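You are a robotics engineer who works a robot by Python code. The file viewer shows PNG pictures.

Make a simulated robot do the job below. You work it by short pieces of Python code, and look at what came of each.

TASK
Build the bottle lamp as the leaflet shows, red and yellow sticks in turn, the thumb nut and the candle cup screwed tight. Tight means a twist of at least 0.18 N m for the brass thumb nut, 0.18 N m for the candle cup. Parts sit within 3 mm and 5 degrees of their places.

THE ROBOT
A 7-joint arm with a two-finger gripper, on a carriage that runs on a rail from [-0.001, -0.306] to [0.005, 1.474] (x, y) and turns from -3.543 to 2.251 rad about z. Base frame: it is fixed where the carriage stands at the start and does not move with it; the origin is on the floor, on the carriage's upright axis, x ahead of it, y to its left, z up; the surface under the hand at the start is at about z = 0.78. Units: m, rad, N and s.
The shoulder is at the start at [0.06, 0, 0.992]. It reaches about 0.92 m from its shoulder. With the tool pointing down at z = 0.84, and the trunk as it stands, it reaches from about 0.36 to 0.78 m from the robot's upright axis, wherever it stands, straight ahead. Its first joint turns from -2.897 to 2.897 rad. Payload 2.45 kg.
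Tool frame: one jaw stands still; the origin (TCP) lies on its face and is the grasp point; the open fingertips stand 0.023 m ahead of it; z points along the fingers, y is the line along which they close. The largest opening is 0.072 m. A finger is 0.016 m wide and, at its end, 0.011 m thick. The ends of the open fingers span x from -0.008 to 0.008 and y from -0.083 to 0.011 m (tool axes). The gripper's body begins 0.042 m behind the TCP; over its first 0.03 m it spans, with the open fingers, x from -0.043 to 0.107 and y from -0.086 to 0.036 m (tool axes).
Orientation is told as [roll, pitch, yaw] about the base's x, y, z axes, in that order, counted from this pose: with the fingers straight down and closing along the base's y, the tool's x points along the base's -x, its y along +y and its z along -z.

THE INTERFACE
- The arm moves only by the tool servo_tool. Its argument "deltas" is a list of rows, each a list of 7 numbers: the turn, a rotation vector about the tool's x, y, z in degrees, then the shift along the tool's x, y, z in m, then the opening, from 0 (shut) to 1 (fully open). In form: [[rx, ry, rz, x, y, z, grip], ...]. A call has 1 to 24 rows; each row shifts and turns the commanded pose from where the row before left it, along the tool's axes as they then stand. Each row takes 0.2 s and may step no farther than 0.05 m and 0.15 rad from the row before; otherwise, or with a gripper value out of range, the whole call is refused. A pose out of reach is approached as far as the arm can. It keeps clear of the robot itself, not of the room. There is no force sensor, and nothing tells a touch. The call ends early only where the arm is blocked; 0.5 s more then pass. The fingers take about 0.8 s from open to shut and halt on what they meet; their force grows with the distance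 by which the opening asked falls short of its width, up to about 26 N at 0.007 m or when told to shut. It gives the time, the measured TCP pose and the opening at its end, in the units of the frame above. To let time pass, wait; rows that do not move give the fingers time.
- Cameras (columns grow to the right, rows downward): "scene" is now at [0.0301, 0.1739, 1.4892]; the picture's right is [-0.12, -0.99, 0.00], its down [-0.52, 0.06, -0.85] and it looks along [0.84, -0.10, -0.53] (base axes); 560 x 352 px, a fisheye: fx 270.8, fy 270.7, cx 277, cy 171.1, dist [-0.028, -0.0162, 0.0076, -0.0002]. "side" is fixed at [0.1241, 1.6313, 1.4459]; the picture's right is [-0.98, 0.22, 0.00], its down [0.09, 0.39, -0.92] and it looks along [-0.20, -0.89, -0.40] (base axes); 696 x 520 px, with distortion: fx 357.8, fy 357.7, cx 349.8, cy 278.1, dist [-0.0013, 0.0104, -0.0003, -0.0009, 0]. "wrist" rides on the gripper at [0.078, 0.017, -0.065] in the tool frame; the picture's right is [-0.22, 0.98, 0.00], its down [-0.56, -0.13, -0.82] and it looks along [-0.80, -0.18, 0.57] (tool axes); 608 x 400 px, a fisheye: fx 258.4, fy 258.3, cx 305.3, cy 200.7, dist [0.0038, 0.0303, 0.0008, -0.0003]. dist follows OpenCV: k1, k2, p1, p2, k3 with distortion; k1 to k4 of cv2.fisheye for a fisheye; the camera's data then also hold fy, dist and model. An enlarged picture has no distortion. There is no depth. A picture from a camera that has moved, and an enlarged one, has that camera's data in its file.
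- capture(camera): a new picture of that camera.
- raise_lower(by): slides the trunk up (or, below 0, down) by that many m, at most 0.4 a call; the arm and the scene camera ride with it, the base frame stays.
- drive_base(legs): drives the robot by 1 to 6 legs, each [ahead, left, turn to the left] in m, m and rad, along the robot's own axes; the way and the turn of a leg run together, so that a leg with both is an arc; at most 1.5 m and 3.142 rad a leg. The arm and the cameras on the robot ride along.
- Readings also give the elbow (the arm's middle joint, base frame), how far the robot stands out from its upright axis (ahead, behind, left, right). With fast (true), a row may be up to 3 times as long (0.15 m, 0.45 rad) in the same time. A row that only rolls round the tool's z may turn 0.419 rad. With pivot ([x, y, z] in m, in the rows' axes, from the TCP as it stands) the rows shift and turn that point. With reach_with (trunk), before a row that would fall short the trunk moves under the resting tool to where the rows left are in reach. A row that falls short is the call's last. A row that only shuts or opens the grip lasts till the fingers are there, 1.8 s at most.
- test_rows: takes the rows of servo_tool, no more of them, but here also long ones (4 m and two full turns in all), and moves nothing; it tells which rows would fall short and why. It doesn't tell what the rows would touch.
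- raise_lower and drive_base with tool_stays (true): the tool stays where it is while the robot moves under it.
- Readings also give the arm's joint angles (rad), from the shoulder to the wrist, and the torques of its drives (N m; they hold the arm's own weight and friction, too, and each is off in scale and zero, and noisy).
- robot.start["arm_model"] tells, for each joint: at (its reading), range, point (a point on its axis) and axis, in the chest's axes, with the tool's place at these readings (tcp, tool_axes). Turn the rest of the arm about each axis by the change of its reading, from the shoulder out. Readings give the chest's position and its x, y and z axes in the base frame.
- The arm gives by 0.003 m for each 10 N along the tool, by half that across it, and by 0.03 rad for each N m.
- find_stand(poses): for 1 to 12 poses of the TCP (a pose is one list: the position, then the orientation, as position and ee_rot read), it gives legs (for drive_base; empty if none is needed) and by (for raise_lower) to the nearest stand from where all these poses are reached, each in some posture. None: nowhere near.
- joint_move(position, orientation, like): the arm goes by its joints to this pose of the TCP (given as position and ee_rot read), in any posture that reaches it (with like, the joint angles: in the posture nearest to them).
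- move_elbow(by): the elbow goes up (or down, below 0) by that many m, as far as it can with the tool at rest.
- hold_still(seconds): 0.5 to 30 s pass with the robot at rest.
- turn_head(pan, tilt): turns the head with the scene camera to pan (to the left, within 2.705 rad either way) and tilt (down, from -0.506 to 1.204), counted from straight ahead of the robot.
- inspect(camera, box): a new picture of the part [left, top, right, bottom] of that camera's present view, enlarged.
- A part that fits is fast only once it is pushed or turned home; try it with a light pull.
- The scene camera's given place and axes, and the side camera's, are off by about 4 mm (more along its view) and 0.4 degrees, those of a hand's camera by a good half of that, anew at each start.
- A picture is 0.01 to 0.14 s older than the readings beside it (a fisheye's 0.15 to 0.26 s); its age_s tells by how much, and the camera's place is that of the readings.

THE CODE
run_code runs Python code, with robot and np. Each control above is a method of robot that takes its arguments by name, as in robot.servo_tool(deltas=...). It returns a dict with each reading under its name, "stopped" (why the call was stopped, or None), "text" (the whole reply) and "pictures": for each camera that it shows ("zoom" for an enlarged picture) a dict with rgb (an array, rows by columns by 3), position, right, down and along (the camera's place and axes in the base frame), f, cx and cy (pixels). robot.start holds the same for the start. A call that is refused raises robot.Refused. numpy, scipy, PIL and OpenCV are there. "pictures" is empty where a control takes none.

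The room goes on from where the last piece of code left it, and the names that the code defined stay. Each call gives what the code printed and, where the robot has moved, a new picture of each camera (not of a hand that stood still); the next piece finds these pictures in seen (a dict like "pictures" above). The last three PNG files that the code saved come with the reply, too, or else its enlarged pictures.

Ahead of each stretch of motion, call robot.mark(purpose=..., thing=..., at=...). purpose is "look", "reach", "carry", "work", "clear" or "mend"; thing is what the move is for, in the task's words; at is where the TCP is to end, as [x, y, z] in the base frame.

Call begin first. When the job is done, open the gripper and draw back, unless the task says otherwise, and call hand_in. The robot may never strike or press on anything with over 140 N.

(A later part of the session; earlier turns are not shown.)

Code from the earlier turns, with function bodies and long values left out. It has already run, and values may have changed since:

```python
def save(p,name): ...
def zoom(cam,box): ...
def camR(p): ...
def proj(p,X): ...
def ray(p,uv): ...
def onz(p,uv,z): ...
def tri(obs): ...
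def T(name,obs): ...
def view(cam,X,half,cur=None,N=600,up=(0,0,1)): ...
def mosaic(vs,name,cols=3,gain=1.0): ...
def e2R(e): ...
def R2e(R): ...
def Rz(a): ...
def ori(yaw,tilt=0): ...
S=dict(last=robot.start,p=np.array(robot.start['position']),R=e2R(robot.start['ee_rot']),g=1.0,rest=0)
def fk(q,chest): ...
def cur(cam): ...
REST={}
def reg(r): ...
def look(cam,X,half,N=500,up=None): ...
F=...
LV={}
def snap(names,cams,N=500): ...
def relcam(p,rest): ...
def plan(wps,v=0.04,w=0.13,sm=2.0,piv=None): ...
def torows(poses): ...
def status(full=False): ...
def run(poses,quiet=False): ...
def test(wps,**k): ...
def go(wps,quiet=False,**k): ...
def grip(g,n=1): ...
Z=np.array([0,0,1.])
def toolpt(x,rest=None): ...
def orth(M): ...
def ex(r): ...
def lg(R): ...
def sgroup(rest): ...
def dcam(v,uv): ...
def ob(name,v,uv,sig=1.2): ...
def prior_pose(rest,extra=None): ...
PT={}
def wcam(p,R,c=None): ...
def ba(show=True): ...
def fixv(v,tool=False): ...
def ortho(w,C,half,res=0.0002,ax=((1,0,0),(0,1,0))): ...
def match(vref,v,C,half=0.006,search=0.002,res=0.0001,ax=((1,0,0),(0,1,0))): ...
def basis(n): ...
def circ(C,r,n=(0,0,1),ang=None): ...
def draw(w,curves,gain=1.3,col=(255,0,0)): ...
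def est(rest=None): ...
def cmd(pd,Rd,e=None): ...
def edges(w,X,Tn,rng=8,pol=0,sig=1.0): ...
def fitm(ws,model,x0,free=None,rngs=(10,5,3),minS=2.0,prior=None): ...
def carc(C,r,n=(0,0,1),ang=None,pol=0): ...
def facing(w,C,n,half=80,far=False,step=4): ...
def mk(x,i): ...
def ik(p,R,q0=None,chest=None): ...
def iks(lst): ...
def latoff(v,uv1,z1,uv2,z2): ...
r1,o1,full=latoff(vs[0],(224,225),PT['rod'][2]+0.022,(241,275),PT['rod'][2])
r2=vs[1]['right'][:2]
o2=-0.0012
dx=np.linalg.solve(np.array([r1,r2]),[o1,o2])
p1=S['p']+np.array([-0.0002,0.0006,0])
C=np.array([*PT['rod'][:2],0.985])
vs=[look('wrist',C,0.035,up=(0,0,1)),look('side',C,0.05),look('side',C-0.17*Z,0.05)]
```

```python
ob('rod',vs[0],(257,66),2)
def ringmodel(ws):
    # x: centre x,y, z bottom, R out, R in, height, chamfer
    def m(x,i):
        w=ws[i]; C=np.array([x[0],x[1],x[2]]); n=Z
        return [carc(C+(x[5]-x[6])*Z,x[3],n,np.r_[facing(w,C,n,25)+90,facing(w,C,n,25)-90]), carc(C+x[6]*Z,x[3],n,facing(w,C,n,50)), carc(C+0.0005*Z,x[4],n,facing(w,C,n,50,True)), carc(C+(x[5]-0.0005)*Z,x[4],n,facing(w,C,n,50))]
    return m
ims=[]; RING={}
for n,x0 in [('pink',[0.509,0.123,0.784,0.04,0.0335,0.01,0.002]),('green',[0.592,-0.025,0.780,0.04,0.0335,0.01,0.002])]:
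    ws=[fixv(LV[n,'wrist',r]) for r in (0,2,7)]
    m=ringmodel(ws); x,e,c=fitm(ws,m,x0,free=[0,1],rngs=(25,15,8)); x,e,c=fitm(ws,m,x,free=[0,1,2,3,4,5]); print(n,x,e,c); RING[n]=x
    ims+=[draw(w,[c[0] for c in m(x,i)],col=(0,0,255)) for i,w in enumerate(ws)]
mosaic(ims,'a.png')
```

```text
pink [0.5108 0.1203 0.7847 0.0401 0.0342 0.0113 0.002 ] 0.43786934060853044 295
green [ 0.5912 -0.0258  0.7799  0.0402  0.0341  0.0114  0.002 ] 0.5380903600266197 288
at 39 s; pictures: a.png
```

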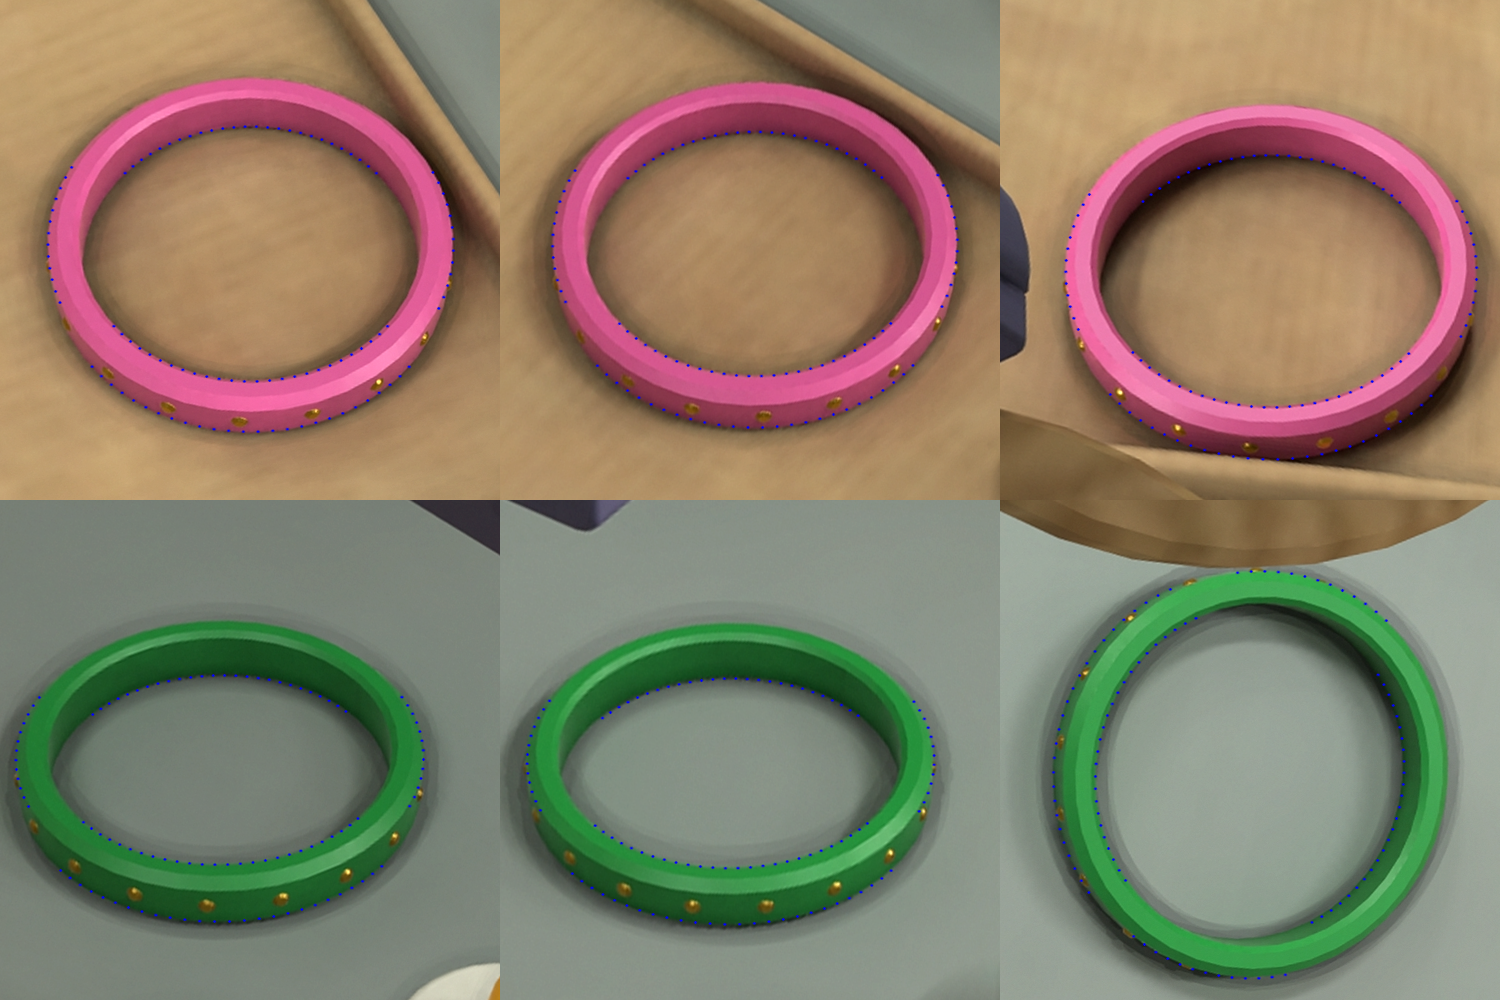

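```python
p0,R_=S['p'].copy(),S['R'].copy()
robot.mark(purpose='clear',thing='bottle',at=list(p0+0.075*Z))
p1=p0+0.003*R_[:,1]+0.002*Z
run([(p0+0.001*Z,R_,0.42),(p1,R_,0.5)],quiet=True)
Rr=ori(-170,30); ur=Rr.T@Z; hr=np.array([0.866,0,0.5]); cc=np.array([-0.008,0,0.023])
gr=cc+0.0025*hr-0.001*ur+np.array([0,0.031,0])
pd=RING['pink'][:3]-Rr@gr
robot.mark(purpose='reach',thing='pink bangle',at=list(pd))
go([(p1+0.02*Z,R_,0.5,0.02),(p1+0.078*Z,R_,0.5),(np.array([0.52,-0.10,1.05]),ori(-158,8),0.4),(pd+np.array([0,-0.02,0.09]),Rr,0.28),(pd+0.03*Z,Rr,0.28,0.03)],v=0.045)
k=S['rest']
F['pink']=(RING['pink'][:3]+0.005*Z,0.05); F['green']=(RING['green'][:3]+0.005*Z,0.05); F['neck']=([0.5207,-0.2168,0.99],0.035)
vs=snap(['pink','green'],['wrist'])+snap(['neck'],['scene'])
def refit(n,v):
    w=fixv(v); m=ringmodel([w]); x,e,c=fitm([w],m,RING[n],free=[0,1],rngs=(20,10,5)); x2,e2,c=fitm([w],m,x,free=[0,1,2],rngs=(5,3)); print(n,x[:3],e,x2[:3],e2); return x2,draw(w,[c[0] for c in m(x2,0)],col=(0,0,255))
xp,im=refit('pink',vs[0])
mosaic([im]+vs[1:],'a.png')
```

```text
rest 18 t 43.8 pos [0.4981 0.1484 0.8407] meas-cmd mm [-0.3 -1.2  1.1] rot err deg [-0.07  0.14 -0.2 ] w 0.0209 stopped None
   q [0.698, 1.112, 0.801, 2.342, 0.843, -0.888, 2.189] tq [0.32, -19.34, 4.75, -0.9, -0.43, -0.05, 0.06] chest z 1.0924
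pink [0.5105 0.1226 0.7847] 1.4602443160541372 [0.5107 0.1221 0.7831] 0.32002980146333926
at 44 s; pictures: scene, wrist, side, a.png
```

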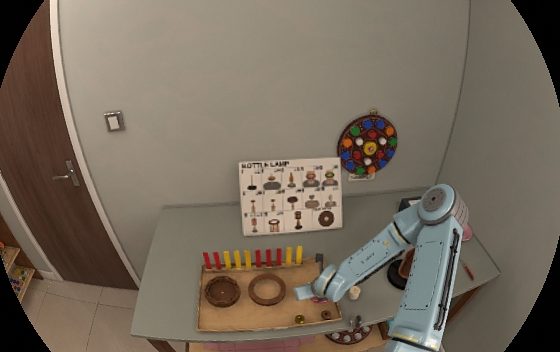

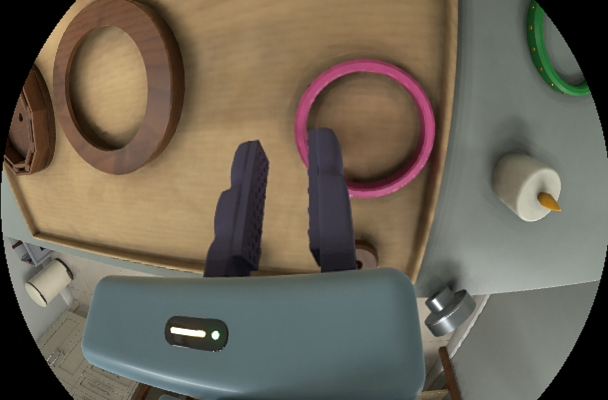

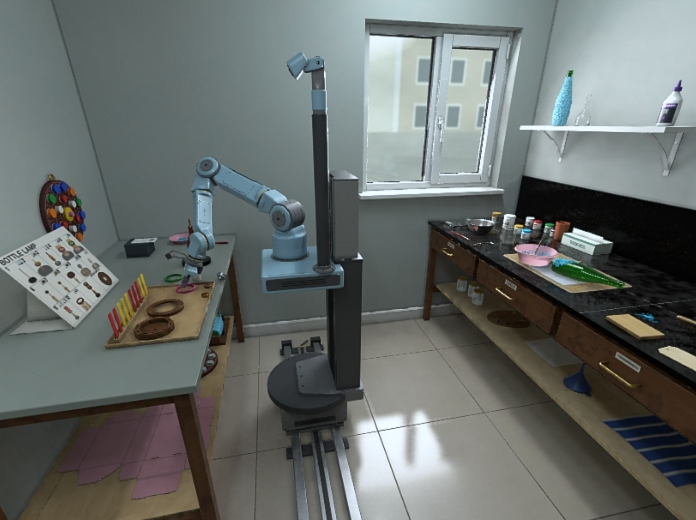

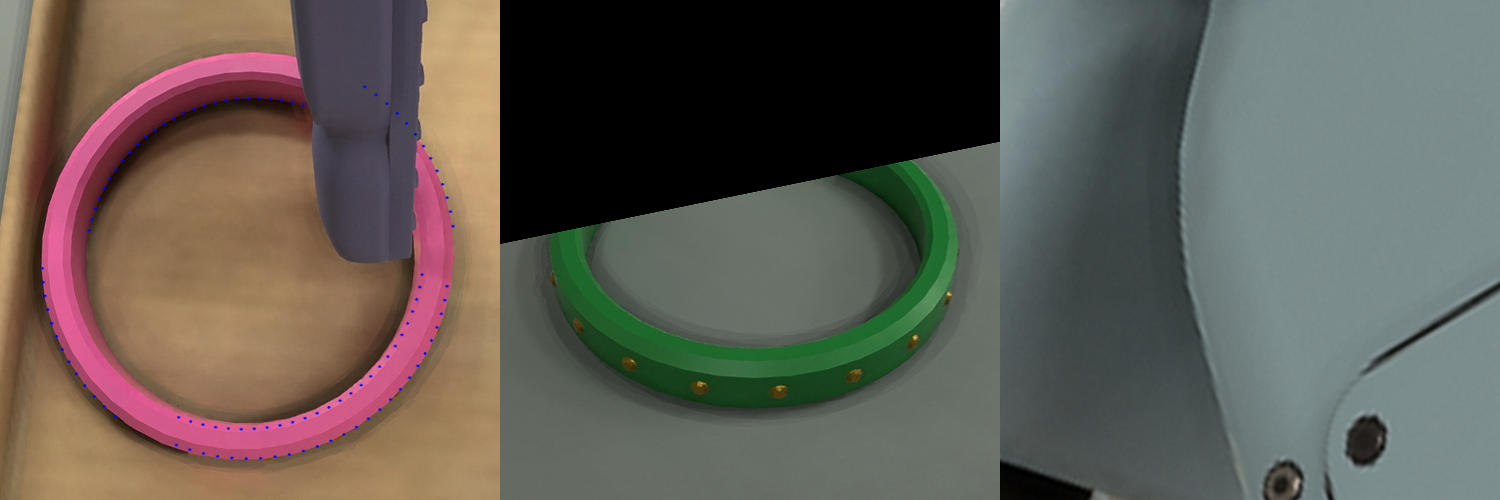

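```python
def pickring(x,name):
    pd=np.array(x[:3])-Rr@gr
    pc,Rc=cmd(pd,Rr)
    po=plan([(pc+0.012*Z,Rc,0.26,0.02),(pc,Rc,0.24,0.008)])
    p1=pc-0.001*Rc[:,1]
    po+=[(p1,Rc,0.12),(p1,Rc,0.03),(p1,Rc,0.03)]
    run(po)
    robot.mark(purpose='carry',thing=name,at=[0.51,-0.18,0.945])
    go([(p1+0.04*Z,Rc,None)],v=0.02)
    C=toolpt(gr+0.006*ur)
    return [look('wrist',C,0.05),look('side',C,0.06),look('scene',C,0.06)]
vs=pickring([0.5107,0.1221,0.784],'pink bangle')
mosaic(vs,'a.png',gain=1.3)
```

```text
rest 19 t 45.7 pos [0.4989 0.1523 0.8085] meas-cmd mm [ 0.8 -1.3  1.2] rot err deg [ 0.14 -0.32 -0.06] w 0.008 stopped None
   q [0.684, 1.21, 0.775, 2.316, 0.784, -0.958, 2.225] tq [0.0, -18.37, 3.93, 0.33, -0.17, -0.06, 0.09] chest z 1.0924
rest 20 t 47.0 pos [0.5004 0.1514 0.8479] meas-cmd mm [ 2.3 -2.2  0.6] rot err deg [ 0.04 -0.28 -0.  ] w 0.008 stopped None
   q [0.698, 1.093, 0.817, 2.351, 0.853, -0.888, 2.192] tq [0.18, -18.19, 4.91, -0.43, -0.28, -0.08, 0.04] chest z 1.0899
at 47 s; pictures: scene, wrist, side, a.png
```

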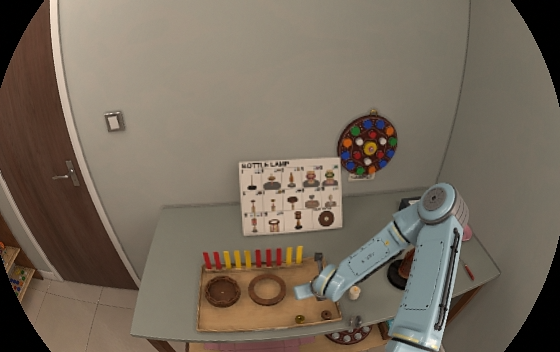

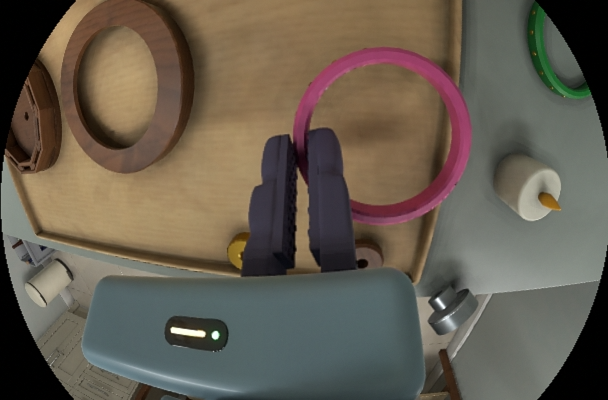

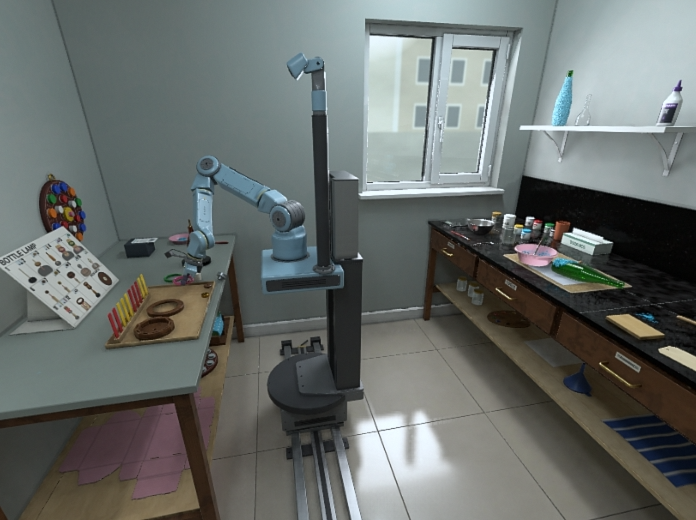

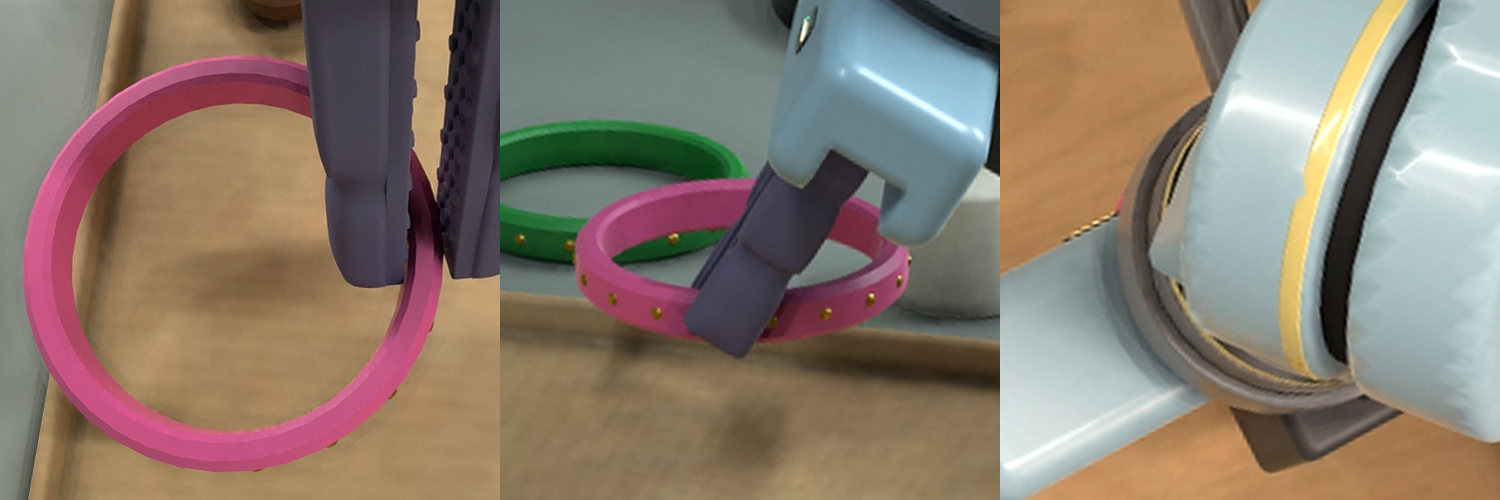

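```python
def ringin(v):
    w=fixv(v,tool=True)
    def m(x,i):
        n=ur+10*(x[3]*hr+x[4]*np.array([0,1,0])); n/=np.linalg.norm(n); C=x[:3]
        cs=[]
        for r,h,pts in [(0.040,0.0093,None),(0.0342,0.0005,None),(0.038,0.0113,None)]:
            a=np.arange(0,360,4.); X=circ(C+h*n,r,n,a); keep=X[:,1]>0.02
            if r==0.0342: keep&=X[:,1]>0.035
            if r==0.038: keep&=(X[:,1]>0.03)
            cs.append((C+h*n,r,n,keep))
        return cs
    x0=np.r_[gr+[0,0.002,0],0,0]; keeps=[c[3] for c in m(x0,0)]
    mm=lambda x,i:[carc(c[0],c[1],c[2],np.arange(0,360,4.)[kp]) for c,kp in zip(m(x,i)[:2],keeps)]
    x,e,c=fitm([w],mm,x0,free=[0,1,2],rngs=(12,6,3)); print('ring in tool',x[:3],e)
    return x[:3],draw(w,[c[0] for c in mm(x,0)],col=(0,0,255))
gi,im=ringin(vs[0]); print(gr)
AX=np.array([0.5207,-0.2168,0.])
def over(z): return AX+z*Z-Rr@gi
robot.mark(purpose='carry',thing='pink bangle',at=list(over(0.921)))
p0=S['p'].copy()
wps=[(np.array([p0[0],0.08,0.96]),Rr,None),(over(1.045)+[0,0.075,0],Rr,None),(over(1.04),Rr,None,0.03),(over(0.975),Rr,None,0.02)]
test(wps)
mosaic([im],'a.png',cols=1)
```

```text
ring in tool [-0.0041  0.0328  0.0242] 0.7541871077319513
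[-0.0063  0.031   0.0251]
17 rows: every row is in reach
at 47 s; pictures: scene, wrist, side, a.png
```

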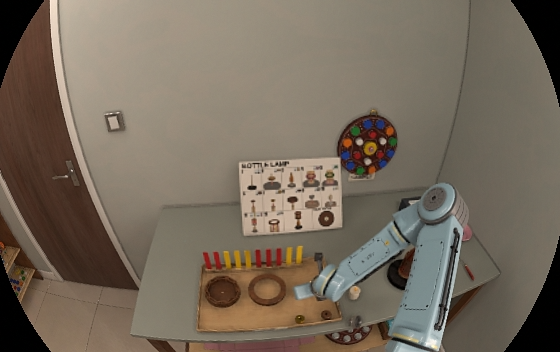

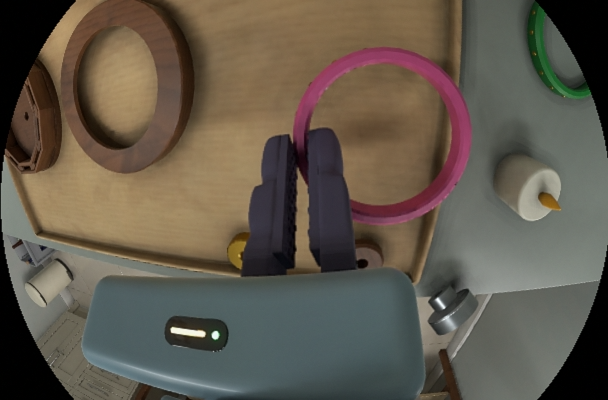

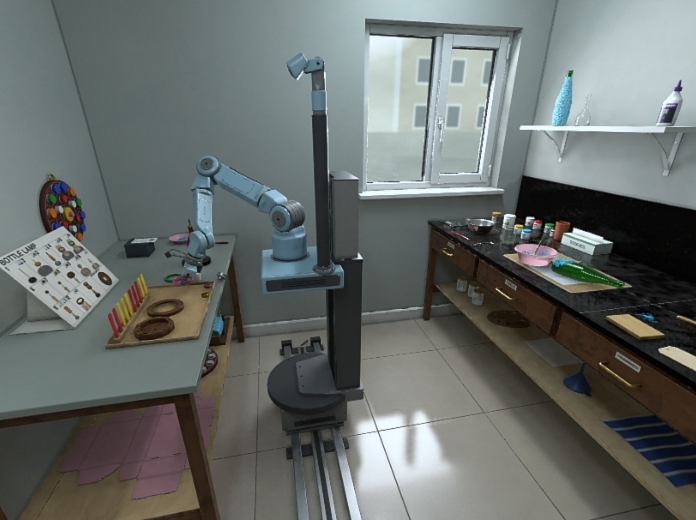

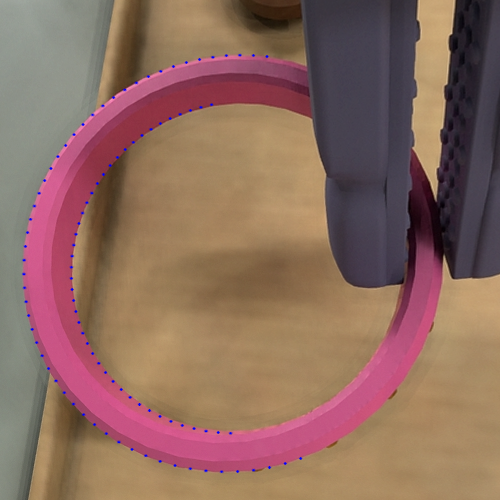

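```python
wps=[(np.array([p0[0],0.08,0.96]),Rr,None),(over(1.045)+[0,0.075,0],Rr,None),(over(1.04),Rr,None,0.03),(over(0.985),Rr,None,0.02)]
go(wps)
C=AX+0.985*Z
vs=[look('wrist',C,0.05),look('side',C,0.07),look('scene',C,0.07)]
mosaic(vs,'a.png',gain=1.3)
```

```text
rest 21 t 50.8 pos [ 0.5069 -0.1861  1.0089] meas-cmd mm [ 0.4 -0.1  0.9] rot err deg [0.17 0.18 0.06] w 0.008 stopped None
   q [0.934, 0.641, 0.22, 1.843, 0.571, 0.527, 1.449] tq [0.31, -20.78, 0.88, -6.53, 0.37, 0.2, 0.04] chest z 1.0931
at 51 s; pictures: scene, wrist, side, a.png
```

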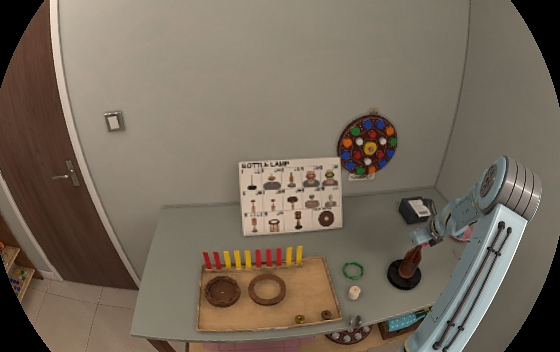

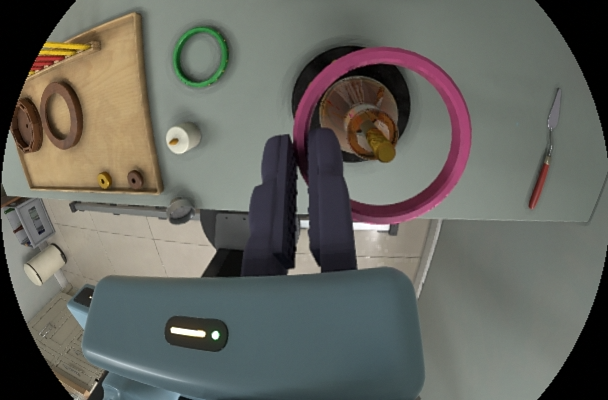

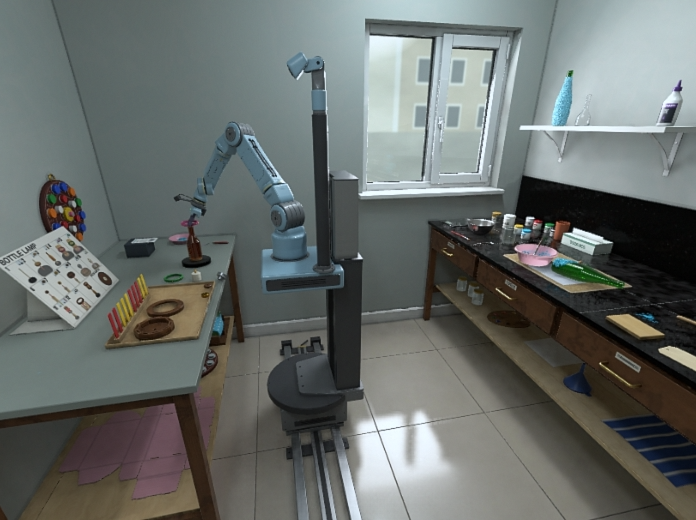

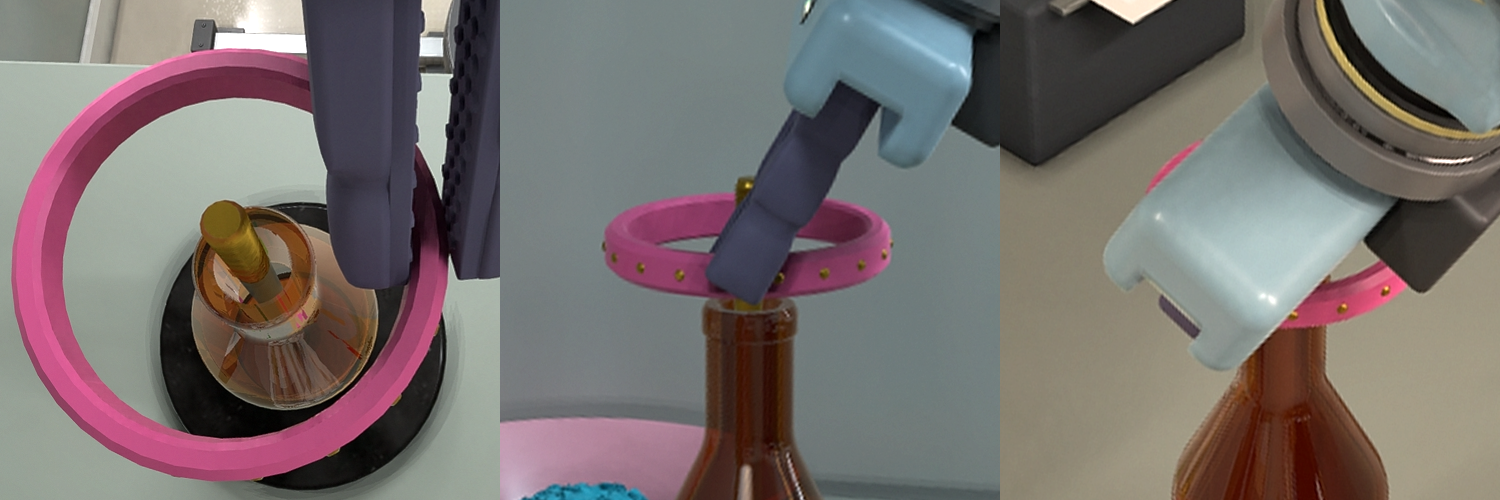

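```python
w=fixv(vs[0]); rt=onz(w,(222,222),PT['rod'][2])[0]; mo=onz(w,(254,267),0.9745)[0]; p,R=est(); print(rt,mo,p+R@gi)
p1=S['p']-0.0635*Z
go([(p1+0.01*Z,S['R'],None,0.02),(p1,S['R'],None,0.008)])
C=AX+0.925*Z
vs=[look('wrist',C,0.05),look('side',C+0.03*Z,0.08),look('scene',C,0.07)]
mosaic(vs,'a.png',gain=1.3)
```

```text
[ 0.5218 -0.2141  1.0112] [ 0.5215 -0.2137  0.9745] [ 0.5221 -0.2171  0.986 ]
rest 22 t 52.4 pos [ 0.5073 -0.1871  0.947 ] meas-cmd mm [ 0.8 -1.1  2.5] rot err deg [0.17 0.18 0.  ] w 0.008 stopped None
   q [0.988, 0.771, 0.298, 1.859, 0.679, 0.37, 1.358] tq [0.26, -22.1, 1.51, -5.91, 0.2, 0.32, 0.08] chest z 1.0931
at 52 s; pictures: scene, wrist, side, a.png
```

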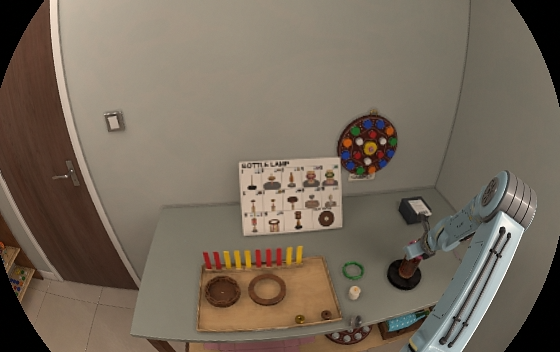

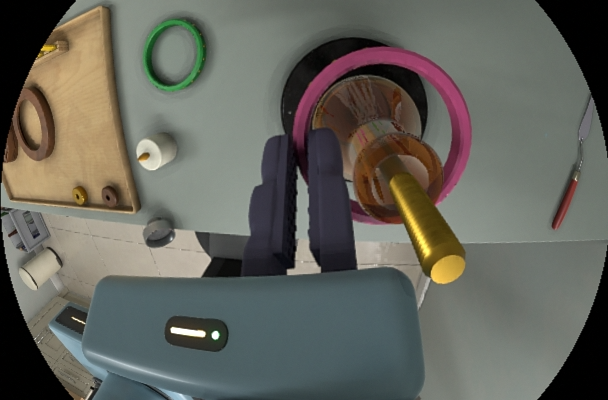

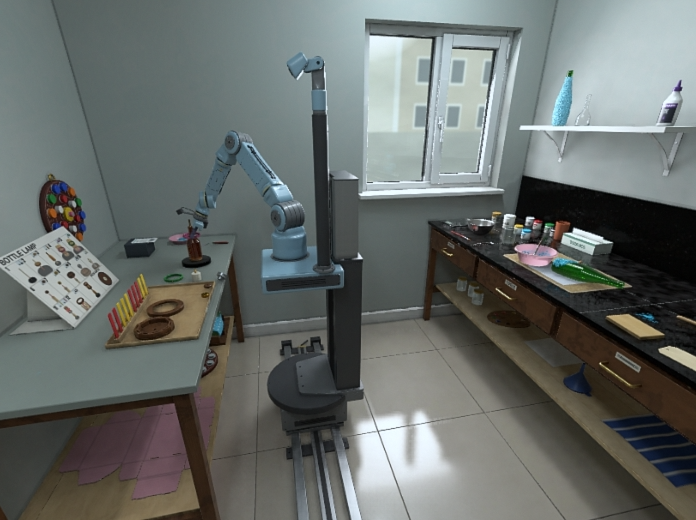

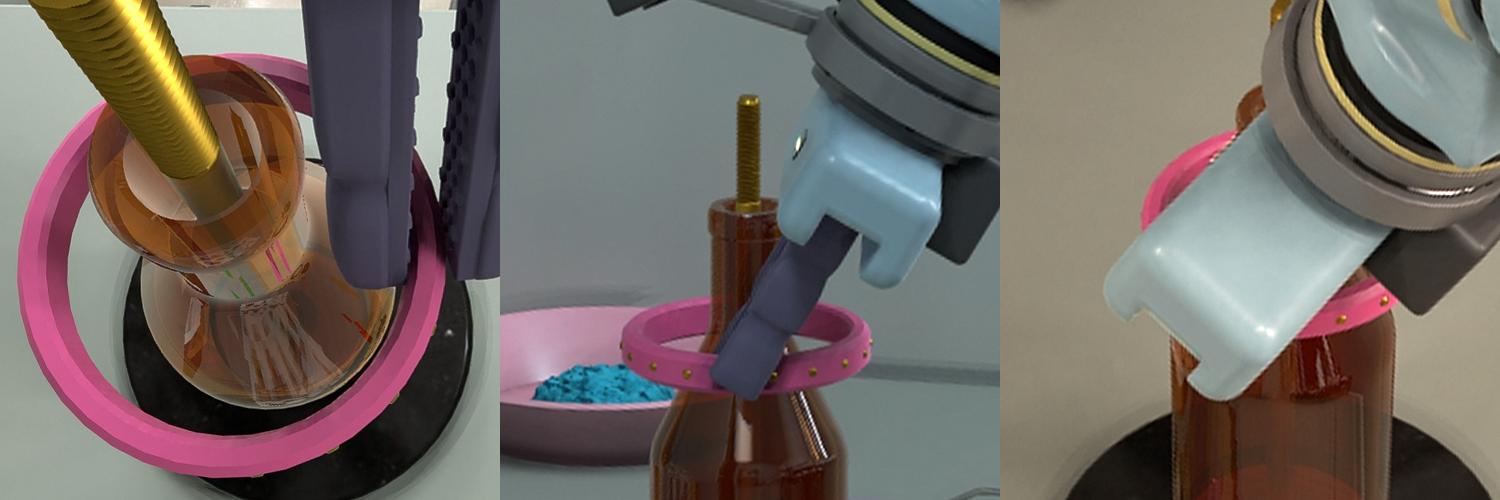

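```python
w=fixv(vs[0]); p,R=est()
m=lambda x,i:[carc([x[0],x[1],0.892],0.032,Z,np.arange(-110,-10,3.)),carc([x[0],x[1],0.892],0.032,Z,np.arange(-10,45,3.))]
x,e,c=fitm([w],m,[0.5215,-0.214],rngs=(20,8,4)); print('bottle',x,e,'ring',p+R@gi)
v=look('wrist',PT['rod'],0.012); w2=fixv(v)
vs2=snap(['rodtop'],['side'])
mosaic([draw(w,[c[0] for c in m(x,0)],col=(0,0,255)),draw(w2,[circ(PT['rod'],0.003)],col=(0,0,255)),draw(fixv(vs2[0]),[circ(PT['rod'],0.003)],col=(0,0,255))],'a.png')
```

```text
bottle [ 0.5197 -0.2145] 0.3788980339634636 ring [ 0.5221 -0.2177  0.9238]
at 52 s; pictures: a.png
```

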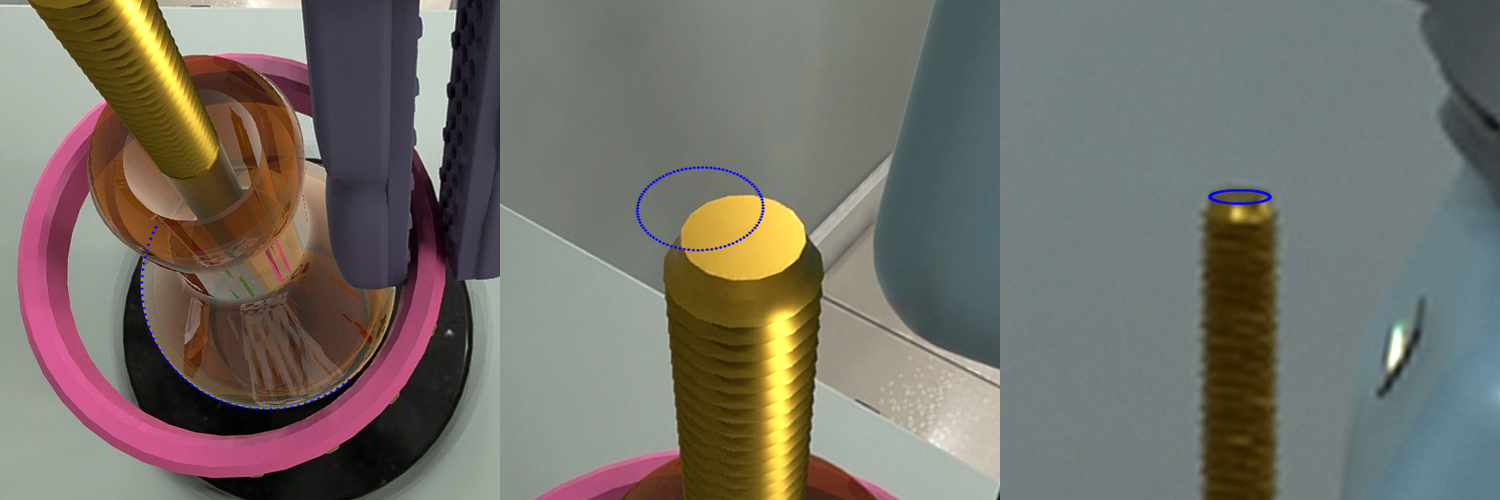

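```python
ob('rod',v,(243,237),4)
p1=S['p']+np.array([-0.0015,0.003,-0.003]); R_=S['R'].copy()
run([(p1,R_,0.03),(p1,R_,0.03),(p1,R_,0.25),(p1,R_,0.25),(p1,R_,0.25)])
vs=[look('wrist',AX+0.82*Z,0.08),look('side',AX+0.86*Z,0.09),look('scene',AX+0.82*Z,0.08)]
mosaic(vs,'a.png',gain=1.3)
```

```text
rest 23 t 53.6 pos [ 0.5058 -0.1857  0.9421] meas-cmd mm [ 0.8 -2.7  0.6] rot err deg [0.27 0.2  0.12] w 0.0181 stopped None
   q [0.998, 0.773, 0.311, 1.871, 0.688, 0.356, 1.349] tq [0.13, -21.96, 1.62, -5.49, 0.26, 0.31, 0.09] chest z 1.0931
at 54 s; pictures: scene, wrist, side, a.png
```

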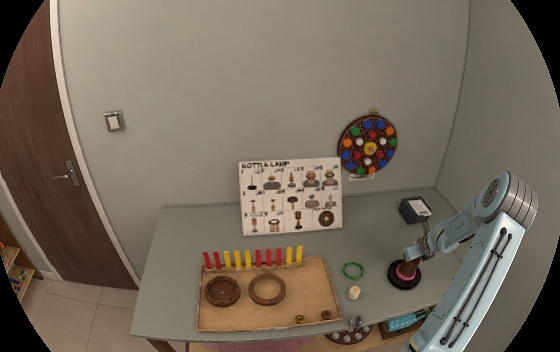

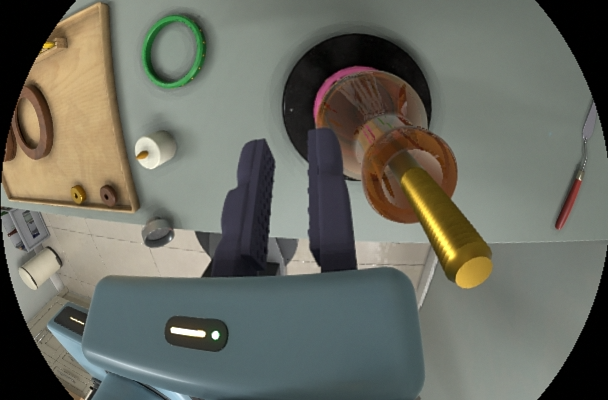

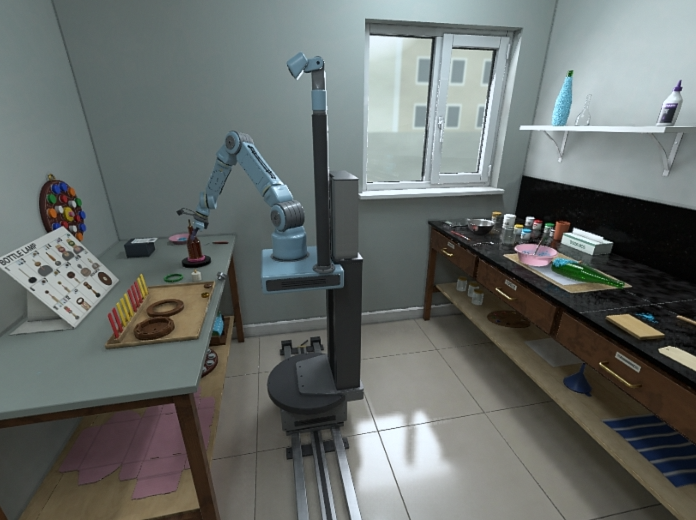

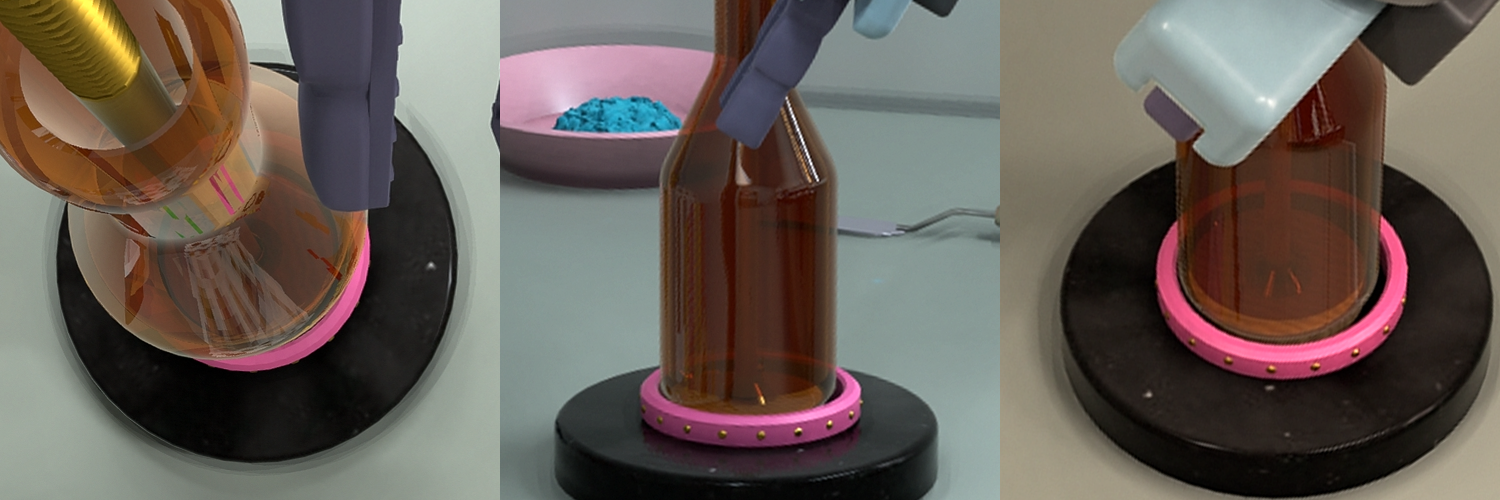

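```python
pd=RING['green'][:3]-Rr@gr
robot.mark(purpose='reach',thing='green bangle',at=list(pd))
p0=S['p'].copy()
go([(p0+np.array([-0.003,0.04,0.003]),Rr,0.27,0.03),(pd+np.array([-0.005,-0.02,0.085]),Rr,0.28),(pd+0.03*Z,Rr,0.28,0.03)])
vs=snap(['green'],['wrist']); xg,im=refit('green',vs[0])
vs2=snap(['candle'],['wrist'])+snap(['rodtop'],['scene'])
mosaic([im]+vs2,'a.png')
```

```text
rest 24 t 56.0 pos [0.5787 0.0024 0.8357] meas-cmd mm [-0.2 -1.1  0.9] rot err deg [0.17 0.18 0.  ] w 0.0194 stopped None
   q [0.86, 1.096, 0.681, 1.981, 0.878, -0.374, 1.632] tq [0.0, -22.38, 4.99, -2.82, -0.17, 0.15, 0.1] chest z 1.0934
green [ 0.5918 -0.0233  0.7799] 2.6148640765373368 [ 0.592  -0.0229  0.7785] 0.8442642887481151
at 56 s; pictures: scene, wrist, side, a.png
```

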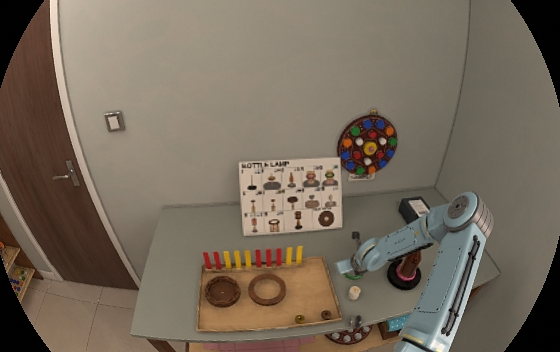

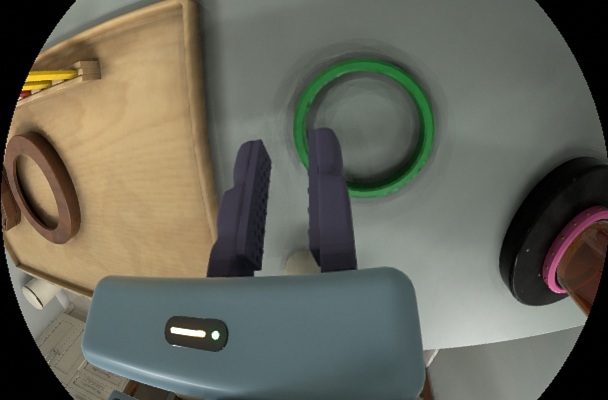

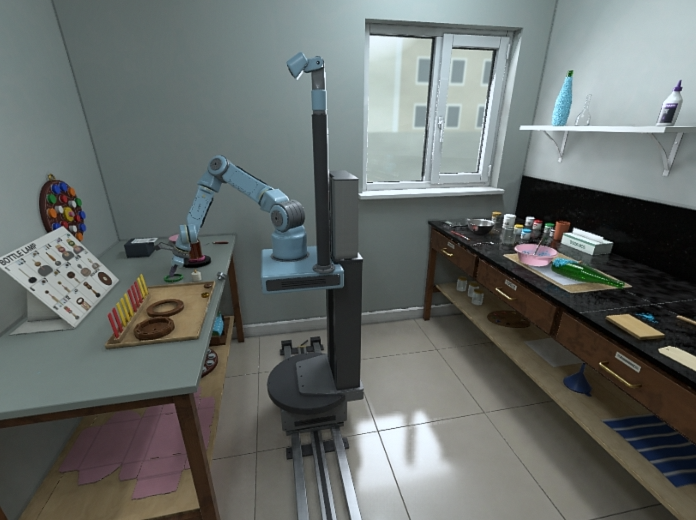

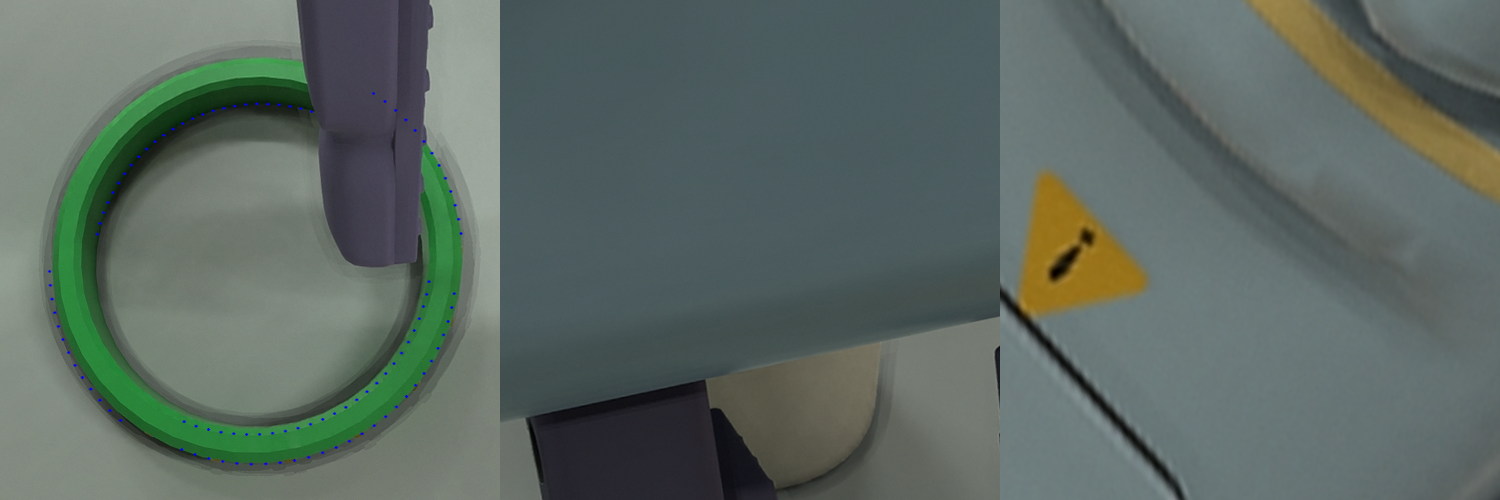

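```python
vs=pickring([0.592,-0.0229,0.7795],'green bangle')
gi,im=ringin(vs[0])
mosaic([im]+vs[1:],'a.png',gain=1.0)
```

```text
rest 25 t 58.6 pos [0.5788 0.0079 0.8043] meas-cmd mm [-0.3 -0.1  0.5] rot err deg [-0.13 -0.1  -0.12] w 0.0071 stopped None
   q [0.867, 1.187, 0.7, 1.96, 0.829, -0.452, 1.665] tq [0.17, -22.34, 5.08, -1.96, -0.14, 0.07, 0.08] chest z 1.0934
rest 26 t 59.9 pos [0.58   0.0071 0.8452] meas-cmd mm [ 0.9 -0.9  1.4] rot err deg [-0.14 -0.04 -0.12] w 0.0071 stopped None
   q [0.852, 1.072, 0.686, 1.995, 0.888, -0.38, 1.646] tq [-0.21, -21.44, 4.88, -3.26, -0.24, 0.09, 0.07] chest z 1.0934
ring in tool [-0.0043  0.033   0.025 ] 0.9362242026598018
at 60 s; pictures: scene, wrist, side, a.png
```

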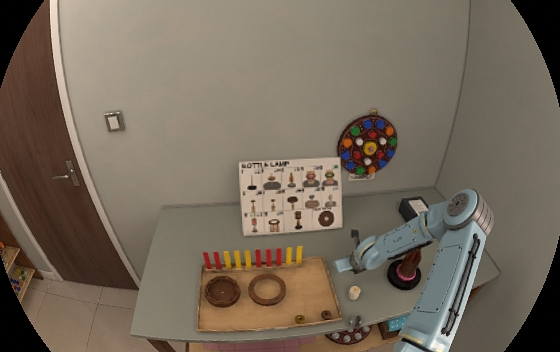

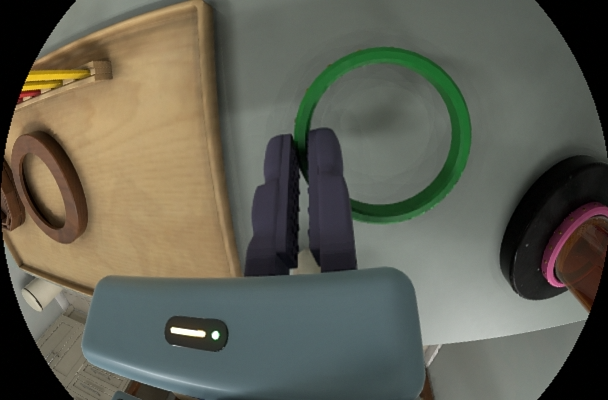

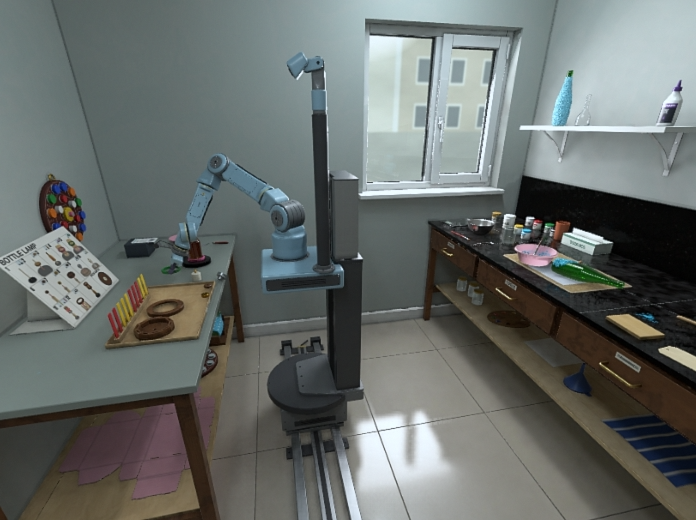

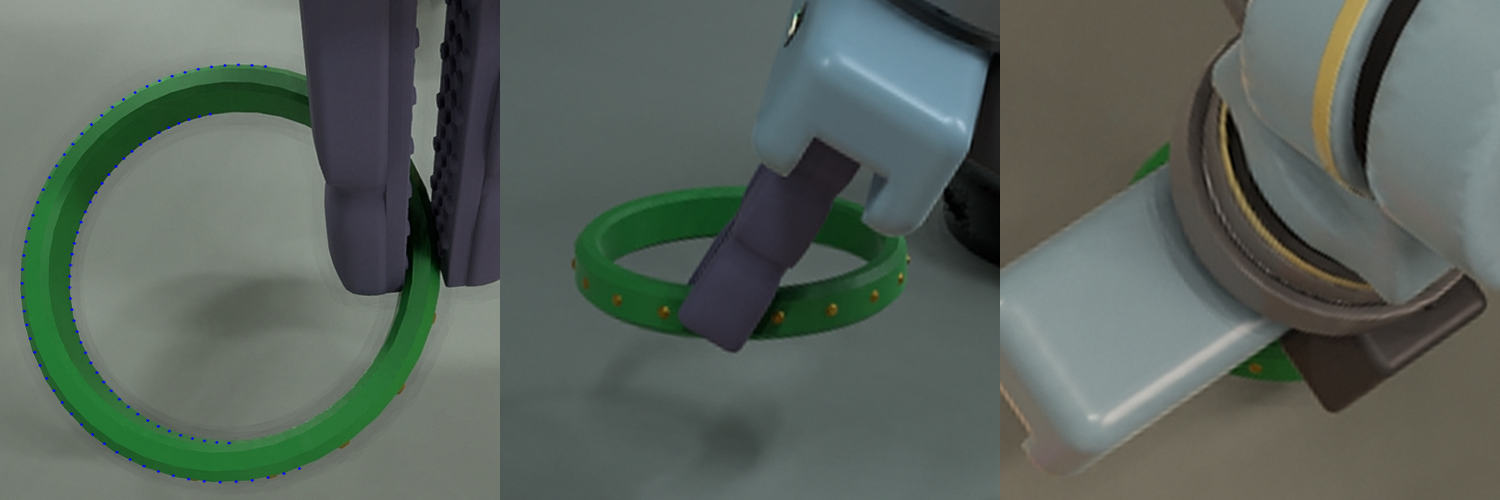

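```python
pf=REST[23]['cp'].copy()+np.array([0,0,0.0005]); Rf=REST[23]['cR']
robot.mark(purpose='carry',thing='green bangle',at=list(pf))
p0=S['p'].copy()
go([(np.array([0.55,-0.04,0.98]),Rf,None),(pf+[0,0.07,0.125],Rf,None),(pf+0.12*Z,Rf,None,0.03),(pf+0.012*Z,Rf,None,0.02),(pf,Rf,None,0.008)])
C=AX+0.925*Z
vs=[look('wrist',C,0.05),look('side',C+0.03*Z,0.08),look('wrist',PT['rod'],0.012)]
w=fixv(vs[0]); p,R=est()
m=lambda x,i:[carc([x[0],x[1],0.892],0.032,Z,np.arange(-110,45,3.))]
x,e,c=fitm([w],m,[0.5205,-0.2145],rngs=(20,8,4)); print('bottle',x,e,'ring',p+R@gi)
mosaic([draw(w,[c[0] for c in m(x,0)],col=(0,0,255))]+vs[1:],'a.png',gain=1.1)
```

```text
rest 27 t 63.7 pos [ 0.5047 -0.1849  0.9426] meas-cmd mm [-0.3 -1.9  0.6] rot err deg [-0.19  0.23 -0.08] w 0.0071 stopped None
   q [0.955, 0.763, 0.255, 1.88, 0.789, 0.372, 1.257] tq [0.27, -21.89, 1.6, -5.17, 0.32, 0.3, 0.04] chest z 1.0927
bottle [ 0.5191 -0.2162] 0.348339802377441 ring [ 0.5189 -0.2156  0.9197]
at 64 s; pictures: scene, wrist, side, a.png
```

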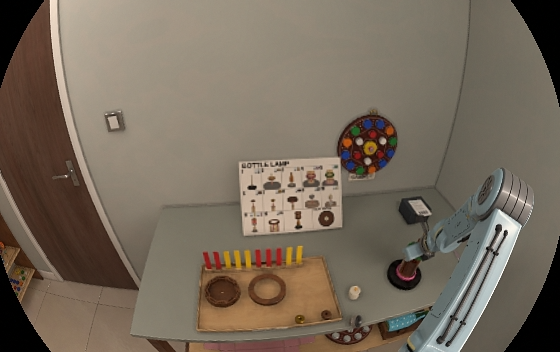

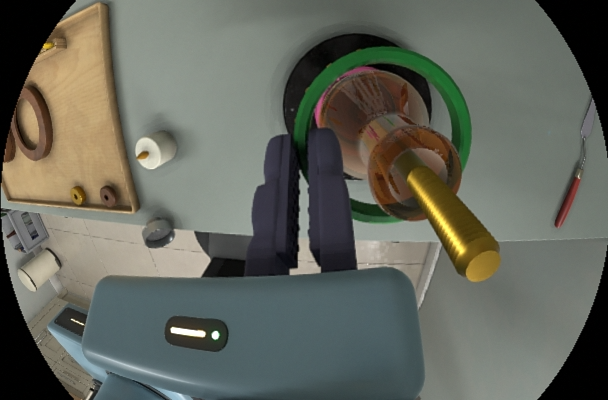

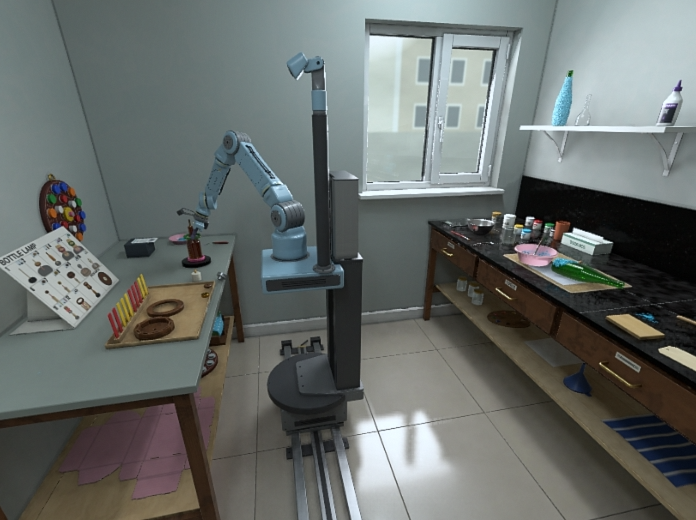

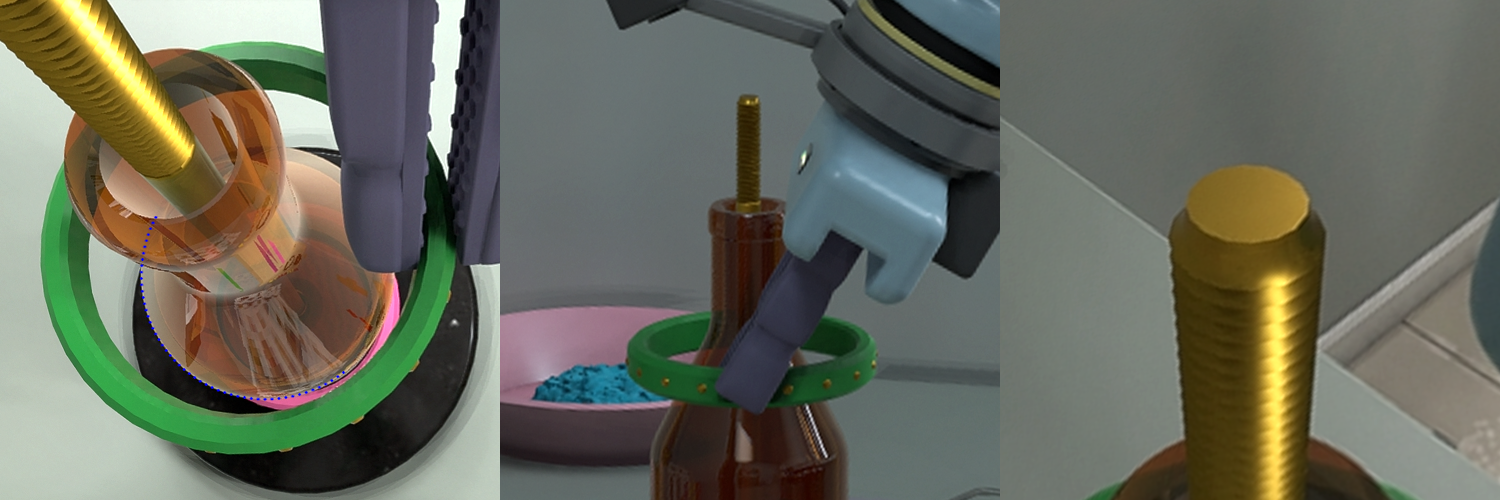

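```python
ob('rod',vs[2],(249,204),4)
grip(0.25,3)
vs=[look('wrist',AX+0.82*Z,0.08),look('side',AX+0.815*Z,0.075),look('scene',AX+0.815*Z,0.075)]
mosaic(vs,'a.png',gain=1.4)
```

```text
rest 28 t 64.7 pos [ 0.5047 -0.1848  0.9426] meas-cmd mm [-0.3 -1.8  0.6] rot err deg [-0.19  0.23 -0.08] w 0.0179 stopped None
   q [0.955, 0.763, 0.255, 1.88, 0.789, 0.372, 1.257] tq [0.02, -21.48, 0.54, -5.53, 0.28, 0.35, 0.08] chest z 1.0927
at 65 s; pictures: scene, wrist, side, a.png
```

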